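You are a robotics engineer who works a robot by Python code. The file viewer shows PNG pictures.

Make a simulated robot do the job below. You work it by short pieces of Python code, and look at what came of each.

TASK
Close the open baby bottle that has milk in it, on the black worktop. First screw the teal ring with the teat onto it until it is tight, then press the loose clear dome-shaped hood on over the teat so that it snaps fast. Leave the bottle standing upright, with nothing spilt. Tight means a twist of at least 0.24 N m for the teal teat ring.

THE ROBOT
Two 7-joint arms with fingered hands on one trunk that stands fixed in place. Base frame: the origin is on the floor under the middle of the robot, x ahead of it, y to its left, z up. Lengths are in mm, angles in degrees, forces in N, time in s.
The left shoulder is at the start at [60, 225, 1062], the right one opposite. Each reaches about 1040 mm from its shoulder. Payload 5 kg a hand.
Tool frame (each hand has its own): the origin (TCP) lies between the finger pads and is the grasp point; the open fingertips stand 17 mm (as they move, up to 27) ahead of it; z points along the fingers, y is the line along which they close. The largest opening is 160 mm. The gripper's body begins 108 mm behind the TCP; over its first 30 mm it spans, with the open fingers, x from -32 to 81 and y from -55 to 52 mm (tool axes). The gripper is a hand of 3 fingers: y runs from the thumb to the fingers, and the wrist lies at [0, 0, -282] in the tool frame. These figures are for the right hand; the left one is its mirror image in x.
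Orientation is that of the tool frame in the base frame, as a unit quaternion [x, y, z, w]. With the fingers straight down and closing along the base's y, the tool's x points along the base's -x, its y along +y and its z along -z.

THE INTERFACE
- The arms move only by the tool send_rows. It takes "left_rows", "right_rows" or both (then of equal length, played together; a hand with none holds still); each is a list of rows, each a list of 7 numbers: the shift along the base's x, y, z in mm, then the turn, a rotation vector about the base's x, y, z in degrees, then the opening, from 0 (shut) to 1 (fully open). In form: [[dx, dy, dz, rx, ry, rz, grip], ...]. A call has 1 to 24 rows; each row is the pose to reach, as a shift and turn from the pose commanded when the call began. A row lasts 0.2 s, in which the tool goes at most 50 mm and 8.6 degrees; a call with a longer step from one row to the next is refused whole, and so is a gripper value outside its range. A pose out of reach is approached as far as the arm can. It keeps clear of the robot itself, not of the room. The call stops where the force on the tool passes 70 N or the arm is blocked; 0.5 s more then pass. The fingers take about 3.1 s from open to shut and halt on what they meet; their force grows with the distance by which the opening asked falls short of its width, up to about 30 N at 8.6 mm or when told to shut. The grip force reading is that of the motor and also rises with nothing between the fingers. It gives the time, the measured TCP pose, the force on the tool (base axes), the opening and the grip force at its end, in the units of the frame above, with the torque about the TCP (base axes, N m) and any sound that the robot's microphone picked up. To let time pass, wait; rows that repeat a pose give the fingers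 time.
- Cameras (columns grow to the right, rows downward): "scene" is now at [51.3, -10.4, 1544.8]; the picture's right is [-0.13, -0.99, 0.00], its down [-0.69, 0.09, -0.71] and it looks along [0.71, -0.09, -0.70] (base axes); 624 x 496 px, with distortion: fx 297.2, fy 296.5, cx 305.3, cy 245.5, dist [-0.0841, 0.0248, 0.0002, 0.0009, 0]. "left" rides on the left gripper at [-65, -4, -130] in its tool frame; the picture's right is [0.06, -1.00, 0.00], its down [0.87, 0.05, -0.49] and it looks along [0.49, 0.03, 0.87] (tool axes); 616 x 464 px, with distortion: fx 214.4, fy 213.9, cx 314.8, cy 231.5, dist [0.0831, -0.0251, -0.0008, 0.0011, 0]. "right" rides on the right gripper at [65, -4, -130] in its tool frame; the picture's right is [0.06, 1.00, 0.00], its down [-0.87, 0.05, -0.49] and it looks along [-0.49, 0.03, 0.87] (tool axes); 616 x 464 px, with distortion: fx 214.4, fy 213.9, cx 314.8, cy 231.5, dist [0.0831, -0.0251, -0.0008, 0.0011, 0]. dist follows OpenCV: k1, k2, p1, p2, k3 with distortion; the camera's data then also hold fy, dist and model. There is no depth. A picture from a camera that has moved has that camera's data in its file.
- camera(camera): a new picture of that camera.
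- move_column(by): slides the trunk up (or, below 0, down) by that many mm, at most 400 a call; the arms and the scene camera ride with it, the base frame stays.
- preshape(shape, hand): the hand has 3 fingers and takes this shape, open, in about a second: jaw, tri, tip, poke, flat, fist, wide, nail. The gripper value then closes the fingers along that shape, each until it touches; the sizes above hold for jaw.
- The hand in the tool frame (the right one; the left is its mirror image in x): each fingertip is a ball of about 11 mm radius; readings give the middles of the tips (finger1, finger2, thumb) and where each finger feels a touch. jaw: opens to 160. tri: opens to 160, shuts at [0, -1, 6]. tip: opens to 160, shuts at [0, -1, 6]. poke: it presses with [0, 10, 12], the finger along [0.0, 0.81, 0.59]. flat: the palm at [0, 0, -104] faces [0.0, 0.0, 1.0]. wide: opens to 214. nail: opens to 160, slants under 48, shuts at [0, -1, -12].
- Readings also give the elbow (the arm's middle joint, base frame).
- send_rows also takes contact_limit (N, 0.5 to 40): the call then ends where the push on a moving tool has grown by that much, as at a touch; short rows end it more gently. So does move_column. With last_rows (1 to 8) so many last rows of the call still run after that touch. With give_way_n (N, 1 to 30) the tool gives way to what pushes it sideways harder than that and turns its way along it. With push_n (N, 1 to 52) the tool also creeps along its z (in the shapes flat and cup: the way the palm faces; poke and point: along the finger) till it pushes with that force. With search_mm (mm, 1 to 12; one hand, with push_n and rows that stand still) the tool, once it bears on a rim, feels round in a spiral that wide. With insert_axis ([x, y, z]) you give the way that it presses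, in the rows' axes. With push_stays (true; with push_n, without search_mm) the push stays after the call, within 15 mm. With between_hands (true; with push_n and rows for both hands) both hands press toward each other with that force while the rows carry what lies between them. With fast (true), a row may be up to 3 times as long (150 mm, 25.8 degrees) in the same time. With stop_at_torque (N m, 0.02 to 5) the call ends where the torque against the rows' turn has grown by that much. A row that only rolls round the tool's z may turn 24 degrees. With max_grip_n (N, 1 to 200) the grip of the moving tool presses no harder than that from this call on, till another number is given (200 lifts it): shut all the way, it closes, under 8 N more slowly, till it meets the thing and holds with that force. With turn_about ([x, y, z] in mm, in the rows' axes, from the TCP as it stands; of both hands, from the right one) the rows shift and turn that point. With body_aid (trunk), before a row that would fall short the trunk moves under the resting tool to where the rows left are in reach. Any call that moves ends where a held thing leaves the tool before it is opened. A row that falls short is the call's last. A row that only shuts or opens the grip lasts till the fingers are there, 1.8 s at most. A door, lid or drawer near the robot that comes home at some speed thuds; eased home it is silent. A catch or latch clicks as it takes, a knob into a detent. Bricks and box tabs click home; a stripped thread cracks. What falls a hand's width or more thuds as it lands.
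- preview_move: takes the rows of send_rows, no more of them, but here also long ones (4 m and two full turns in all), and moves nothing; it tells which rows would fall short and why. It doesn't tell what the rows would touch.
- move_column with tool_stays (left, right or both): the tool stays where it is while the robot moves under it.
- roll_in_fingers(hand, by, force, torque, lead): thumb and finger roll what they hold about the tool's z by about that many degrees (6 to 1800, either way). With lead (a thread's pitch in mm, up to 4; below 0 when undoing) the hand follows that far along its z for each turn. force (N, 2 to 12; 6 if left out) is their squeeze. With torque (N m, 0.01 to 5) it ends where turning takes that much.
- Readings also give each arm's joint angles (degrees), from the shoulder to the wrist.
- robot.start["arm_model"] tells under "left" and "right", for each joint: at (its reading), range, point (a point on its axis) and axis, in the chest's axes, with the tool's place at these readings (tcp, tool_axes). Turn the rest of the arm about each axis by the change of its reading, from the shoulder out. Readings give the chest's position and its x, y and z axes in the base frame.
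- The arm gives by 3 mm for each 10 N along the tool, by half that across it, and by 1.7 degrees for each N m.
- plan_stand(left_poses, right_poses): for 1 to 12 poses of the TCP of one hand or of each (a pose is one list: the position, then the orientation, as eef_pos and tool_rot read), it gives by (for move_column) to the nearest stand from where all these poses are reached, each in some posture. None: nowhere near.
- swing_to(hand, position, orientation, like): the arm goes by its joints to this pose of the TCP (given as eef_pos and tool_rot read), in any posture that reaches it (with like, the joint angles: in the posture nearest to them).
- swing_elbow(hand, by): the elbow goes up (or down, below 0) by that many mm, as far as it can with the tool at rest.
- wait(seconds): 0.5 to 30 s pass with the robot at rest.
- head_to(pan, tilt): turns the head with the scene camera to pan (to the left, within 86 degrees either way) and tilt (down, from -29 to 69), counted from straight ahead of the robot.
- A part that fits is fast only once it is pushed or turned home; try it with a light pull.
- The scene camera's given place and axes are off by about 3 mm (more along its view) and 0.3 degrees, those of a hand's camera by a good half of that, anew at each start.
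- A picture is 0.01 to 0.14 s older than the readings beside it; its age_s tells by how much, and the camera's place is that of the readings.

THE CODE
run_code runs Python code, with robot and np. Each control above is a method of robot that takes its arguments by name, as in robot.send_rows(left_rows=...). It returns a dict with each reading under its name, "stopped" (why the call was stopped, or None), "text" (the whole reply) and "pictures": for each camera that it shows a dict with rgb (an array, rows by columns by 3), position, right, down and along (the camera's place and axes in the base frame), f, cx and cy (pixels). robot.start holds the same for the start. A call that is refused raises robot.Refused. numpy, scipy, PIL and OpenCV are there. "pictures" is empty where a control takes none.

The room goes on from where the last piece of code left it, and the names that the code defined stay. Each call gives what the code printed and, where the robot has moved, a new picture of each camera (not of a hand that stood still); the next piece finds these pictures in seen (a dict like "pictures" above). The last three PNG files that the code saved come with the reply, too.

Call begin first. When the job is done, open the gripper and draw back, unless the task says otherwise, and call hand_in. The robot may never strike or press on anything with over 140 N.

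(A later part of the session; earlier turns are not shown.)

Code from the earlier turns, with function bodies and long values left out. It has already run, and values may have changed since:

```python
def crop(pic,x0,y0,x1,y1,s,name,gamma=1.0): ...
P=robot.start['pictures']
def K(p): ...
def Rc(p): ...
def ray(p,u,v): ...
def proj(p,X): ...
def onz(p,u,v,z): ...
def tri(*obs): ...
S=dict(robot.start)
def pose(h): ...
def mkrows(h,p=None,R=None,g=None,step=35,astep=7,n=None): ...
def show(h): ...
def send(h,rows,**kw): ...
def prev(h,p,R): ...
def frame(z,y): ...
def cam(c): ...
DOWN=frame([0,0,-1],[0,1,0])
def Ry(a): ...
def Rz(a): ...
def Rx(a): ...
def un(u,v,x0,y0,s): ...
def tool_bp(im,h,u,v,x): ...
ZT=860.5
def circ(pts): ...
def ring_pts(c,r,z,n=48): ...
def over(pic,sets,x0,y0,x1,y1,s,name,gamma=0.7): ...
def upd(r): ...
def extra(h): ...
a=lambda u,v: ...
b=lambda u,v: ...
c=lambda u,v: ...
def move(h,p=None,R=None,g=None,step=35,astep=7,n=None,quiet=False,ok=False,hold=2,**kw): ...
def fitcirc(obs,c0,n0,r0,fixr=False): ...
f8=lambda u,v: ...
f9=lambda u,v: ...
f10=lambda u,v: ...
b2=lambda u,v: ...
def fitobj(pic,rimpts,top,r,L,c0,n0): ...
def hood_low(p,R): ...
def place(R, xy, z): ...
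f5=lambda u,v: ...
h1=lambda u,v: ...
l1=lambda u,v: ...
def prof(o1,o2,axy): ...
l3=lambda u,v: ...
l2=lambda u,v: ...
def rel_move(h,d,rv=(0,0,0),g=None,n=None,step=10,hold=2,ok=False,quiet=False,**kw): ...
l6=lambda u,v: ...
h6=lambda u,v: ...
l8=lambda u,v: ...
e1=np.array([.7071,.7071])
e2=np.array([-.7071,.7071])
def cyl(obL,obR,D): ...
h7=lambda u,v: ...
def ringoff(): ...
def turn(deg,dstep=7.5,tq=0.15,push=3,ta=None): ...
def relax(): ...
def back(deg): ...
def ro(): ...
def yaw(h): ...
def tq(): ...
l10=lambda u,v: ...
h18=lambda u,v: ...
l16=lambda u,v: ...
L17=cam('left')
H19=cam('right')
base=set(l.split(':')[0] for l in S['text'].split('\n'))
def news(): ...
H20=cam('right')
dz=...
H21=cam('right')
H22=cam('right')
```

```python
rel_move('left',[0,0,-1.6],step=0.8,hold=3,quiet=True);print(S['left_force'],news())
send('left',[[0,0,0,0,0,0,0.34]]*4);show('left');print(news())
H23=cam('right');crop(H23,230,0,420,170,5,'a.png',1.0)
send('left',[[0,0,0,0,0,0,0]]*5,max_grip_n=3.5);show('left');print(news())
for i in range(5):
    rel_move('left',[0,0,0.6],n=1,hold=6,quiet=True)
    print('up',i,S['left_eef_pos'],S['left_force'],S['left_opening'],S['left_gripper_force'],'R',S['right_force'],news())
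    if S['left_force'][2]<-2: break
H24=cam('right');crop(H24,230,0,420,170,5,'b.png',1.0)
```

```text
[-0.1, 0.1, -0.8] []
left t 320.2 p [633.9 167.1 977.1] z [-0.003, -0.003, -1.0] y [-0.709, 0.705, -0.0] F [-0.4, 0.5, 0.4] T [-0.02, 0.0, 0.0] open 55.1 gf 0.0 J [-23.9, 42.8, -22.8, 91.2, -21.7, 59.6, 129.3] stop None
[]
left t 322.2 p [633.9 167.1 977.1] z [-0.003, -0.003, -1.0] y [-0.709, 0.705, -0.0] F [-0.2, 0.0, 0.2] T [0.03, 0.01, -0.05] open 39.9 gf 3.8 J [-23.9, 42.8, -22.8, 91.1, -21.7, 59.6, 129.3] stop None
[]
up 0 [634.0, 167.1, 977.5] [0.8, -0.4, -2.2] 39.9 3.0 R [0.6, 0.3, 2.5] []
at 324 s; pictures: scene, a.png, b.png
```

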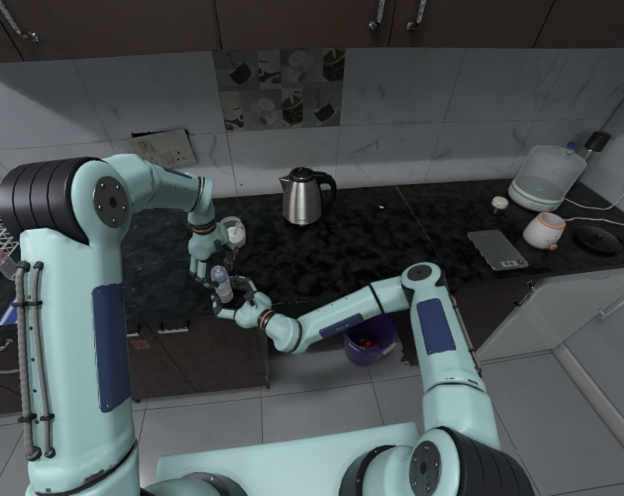

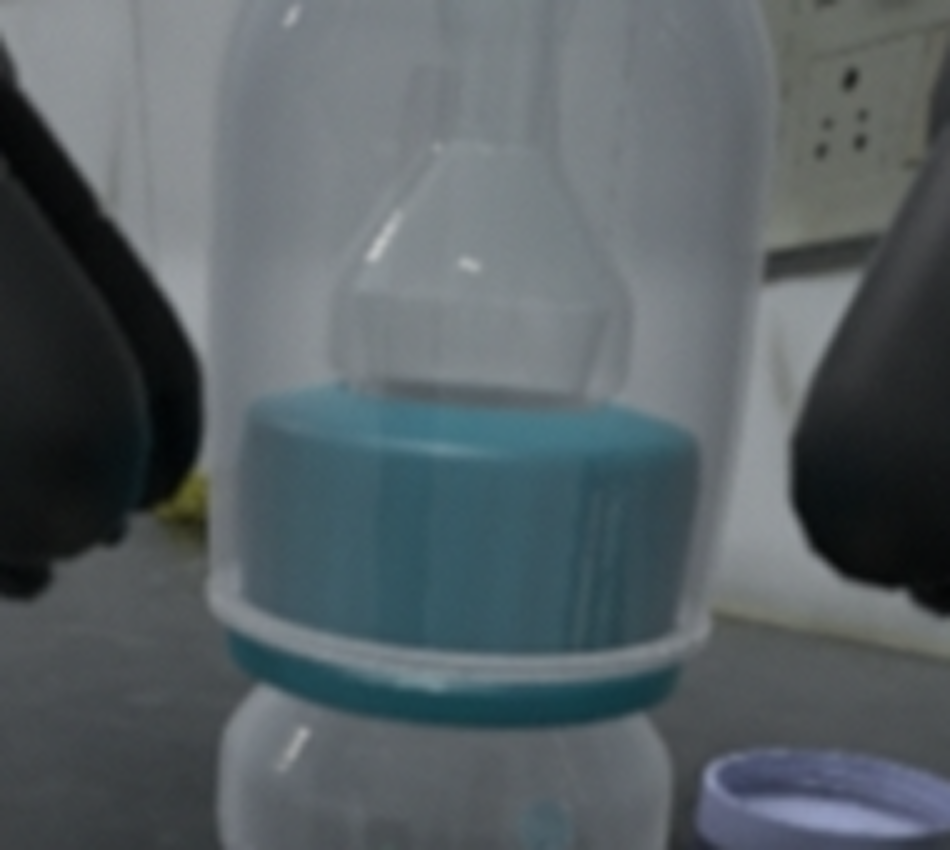

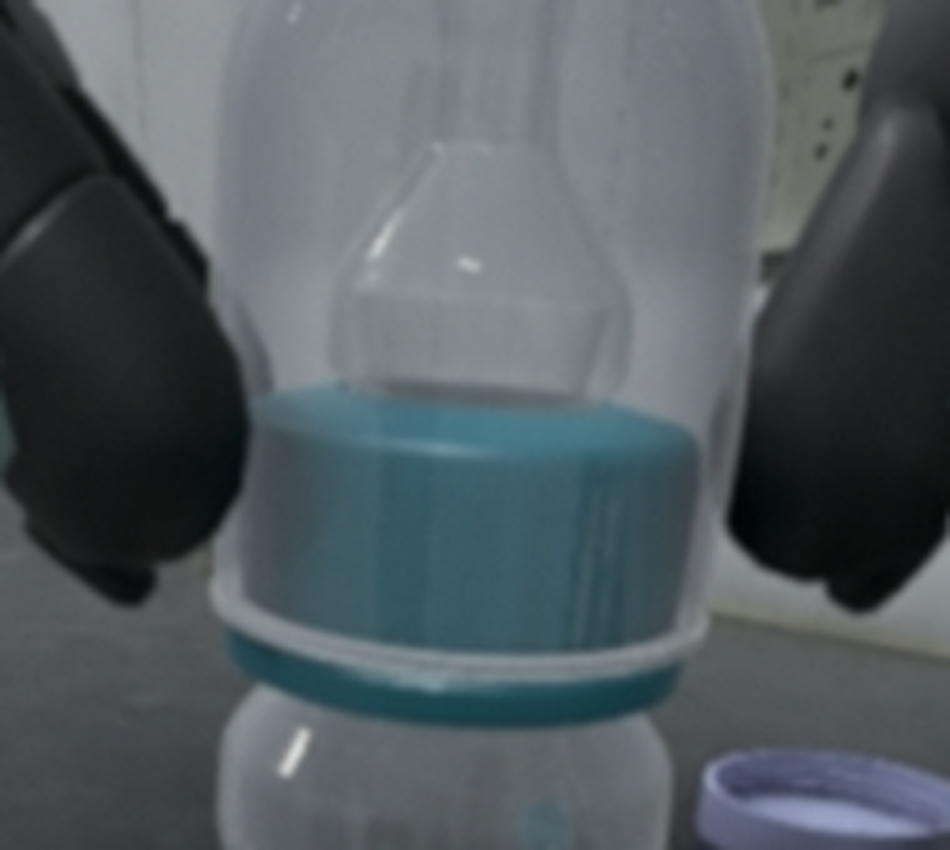

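```python
rel_move('left',[0,0,-1.0],n=1,hold=3,quiet=True)
send('left',[[0,0,0,0,0,0,0.48]]*3);show('left');print(news())
rel_move('left',[0,0,90],step=12);print(news())
move('left',[660,330,1100],DOWN,step=25,g=0.8)
send('right',[[0,0,0,0,0,0,0]]*4,max_grip_n=5)
send('right',[[0,0,0,0,0,0,g] for g in (0.29,0.31,0.34,0.38,0.44,0.5,0.55,0.55)]);show('right');extra('right');print(news())
H25=cam('right');crop(H25,200,0,440,290,3,'a.png',0.9)
```

```text
left t 326.6 p [634.1 167.1 977.4] z [-0.003, -0.003, -1.0] y [-0.709, 0.705, -0.0] F [0.6, -0.5, 0.4] T [-0.04, 0.01, -0.01] open 76.4 gf 0.1 J [-23.9, 42.8, -22.8, 91.1, -21.7, 59.7, 129.2] stop None
[]
left t 328.7 p [ 633.1  167.5 1067.6] z [-0.002, -0.005, -1.0] y [-0.709, 0.705, -0.002] F [0.6, -0.2, 0.3] T [0.01, -0.01, -0.02] open 76.4 gf 0.0 J [-27.7, 37.2, -24.7, 86.0, -26.1, 73.3, 124.8] stop None
[]
left t 331.0 p [ 657.4  328.9 1099.4] z [0.004, -0.002, -1.0] y [-0.002, 1.0, -0.002] F [-0.4, -0.1, 0.4] T [0.02, 0.02, -0.02] open 126.3 gf 0.0 J [-8.8, 33.7, -17.9, 75.7, -34.5, 82.9, 63.7] stop None
right t 336.1 p [634.  169.8 896.7] z [0.707, 0.697, -0.12] y [0.701, -0.713, -0.005] F [-0.6, 0.4, 0.5] T [0.04, 0.0, -0.01] open 86.5 gf 0.0 J [24.7, 90.5, 42.1, 113.2, -13.8, -61.3, 40.5] stop None
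   tips [[15.5, 54.1, 6.7], [-14.9, 54.2, 6.4], [-0.3, -54.9, 4.7]] touch None
    right joints allow a turn about the tool's z of: [190.0, -350.0]
["right joints allow a turn about the tool's z of: [190.0, -350.0]"]
at 336 s; pictures: scene, right, left, a.png
```

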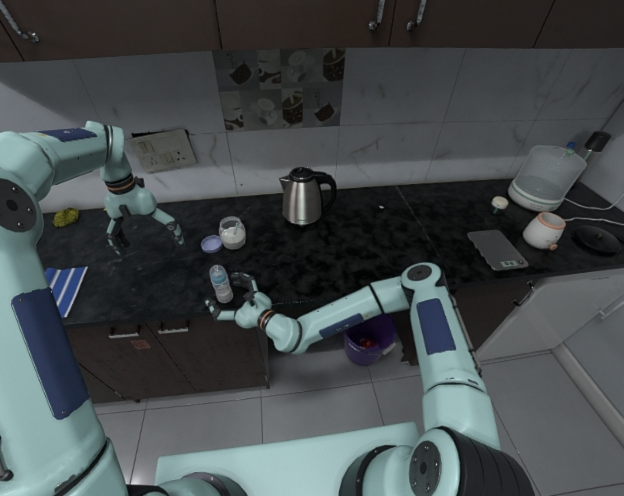

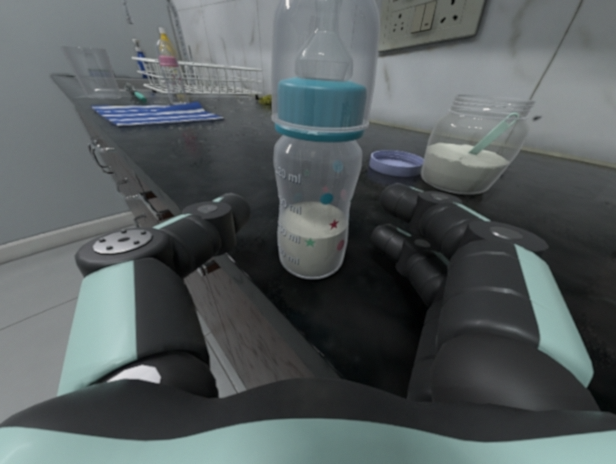

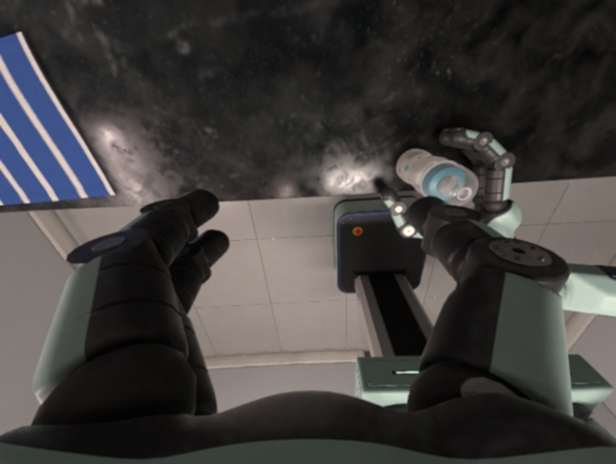

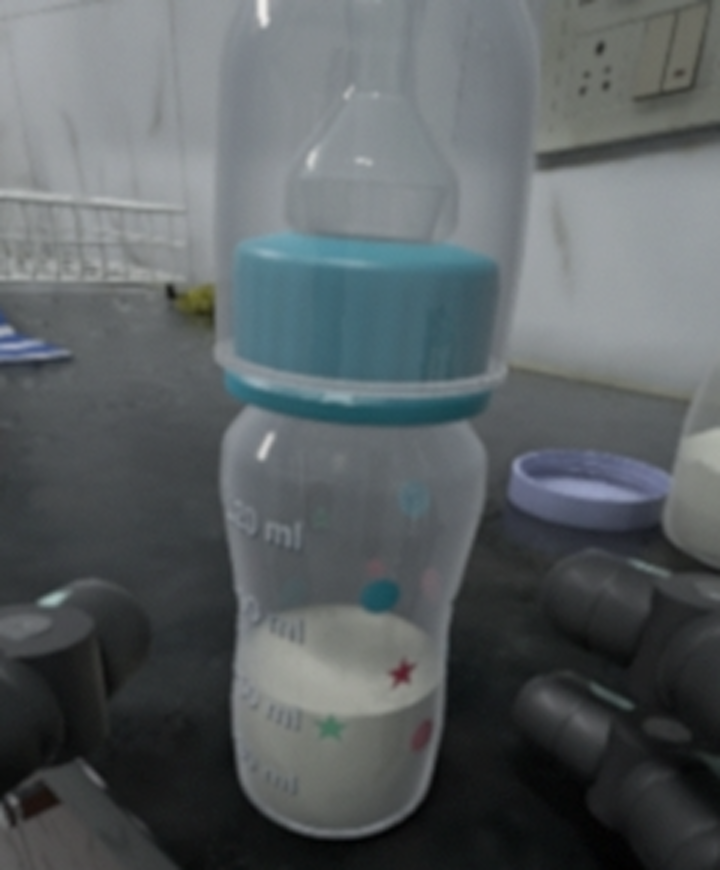

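```python
p,R=pose('right');zt=R.as_matrix()[:,2]
rel_move('right',-110*zt,step=10)
rel_move('right',[-20,-50,30],step=15,g=0.8)
upd(robot.wait(seconds=2))
H26=cam('right');crop(H26,150,30,400,260,4,'a.png',0.8)
sc=cam('scene');crop(sc,170,150,400,330,4,'b.png',0.7)
k0=onz(P['scene'],205,224,ZT+10);print('lid',k0,proj(sc,k0),'jar',proj(sc,onz(P['scene'],228,218,ZT+20)),'kettle red',proj(sc,[935,-115,875]))
```

```text
right t 338.8 p [556.3  93.7 912.4] z [0.707, 0.697, -0.12] y [0.701, -0.713, -0.005] F [-0.5, -0.5, -0.9] T [-0.03, -0.03, 0.01] open 86.6 gf 0.1 J [36.0, 86.1, 38.7, 130.9, -15.7, -68.7, 38.2] stop None
right t 340.3 p [535.   45.6 939.8] z [0.705, 0.699, -0.12] y [0.703, -0.711, -0.005] F [1.0, -0.4, -0.4] T [0.01, 0.0, -0.02] open 127.0 gf 0.1 J [42.1, 79.5, 38.7, 138.7, -17.5, -67.6, 38.7] stop None
lid [888.2 239.4 870.5] [[211.1 244.1]] jar [[232.7 238.4]] kettle red [[302.7 227.1]]
at 342 s; pictures: scene, right, a.png, b.png
```

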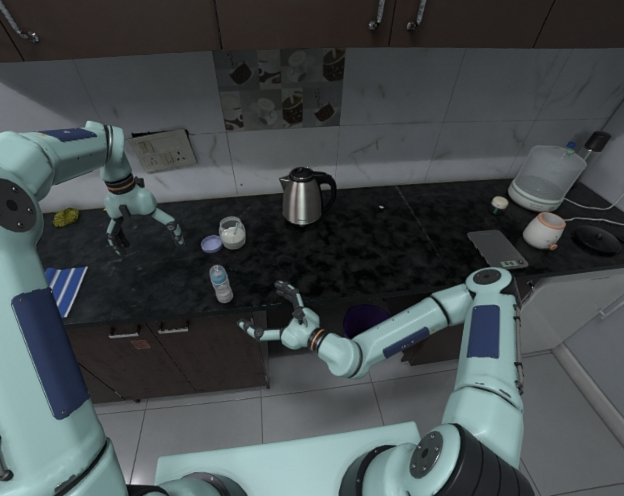

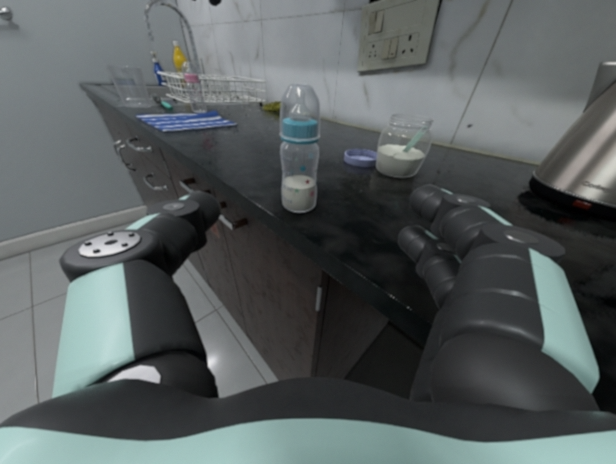

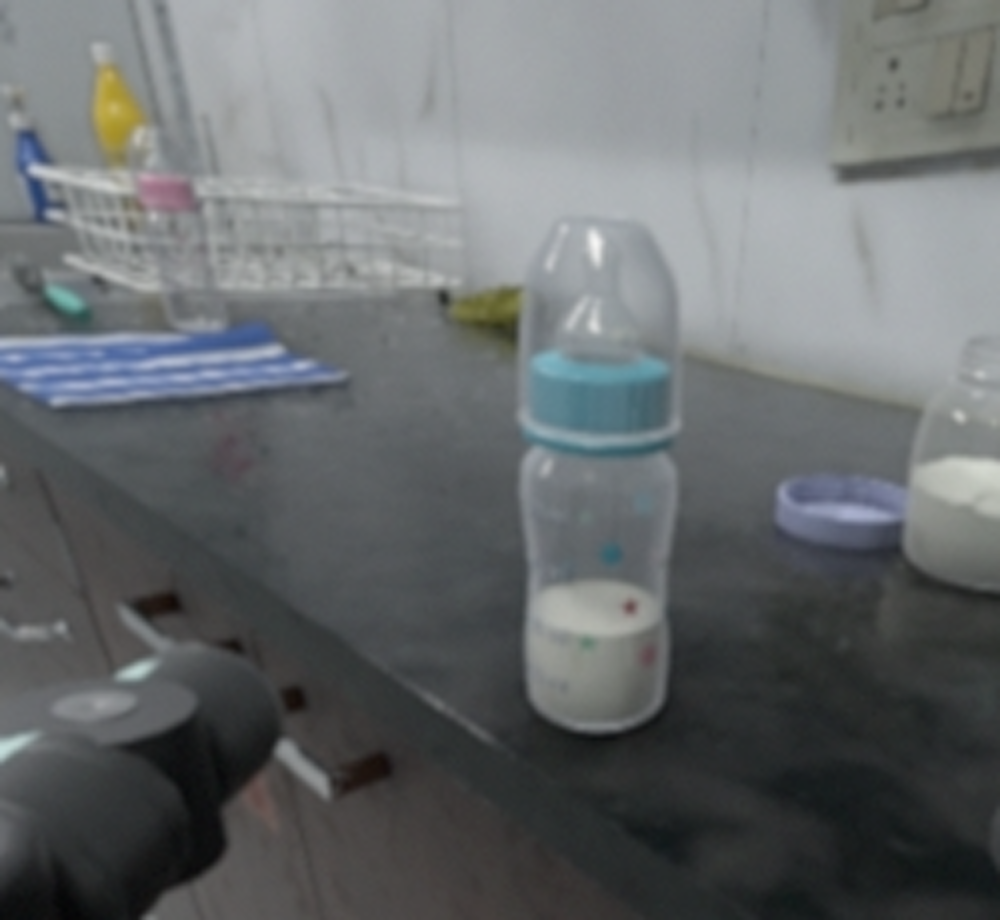

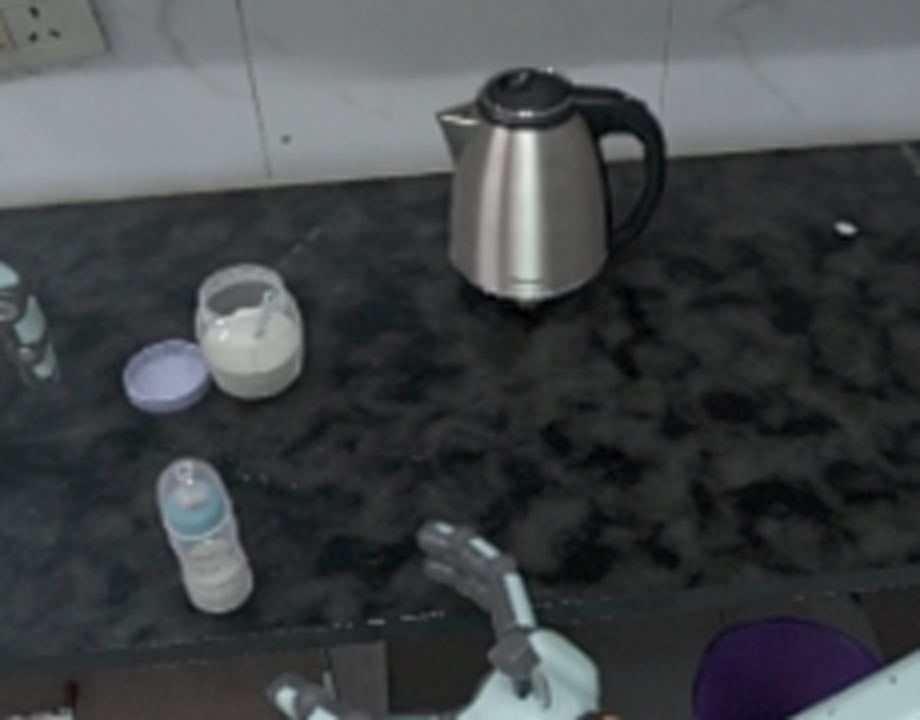

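Request:
hand_in()

```text
Handed in.
```

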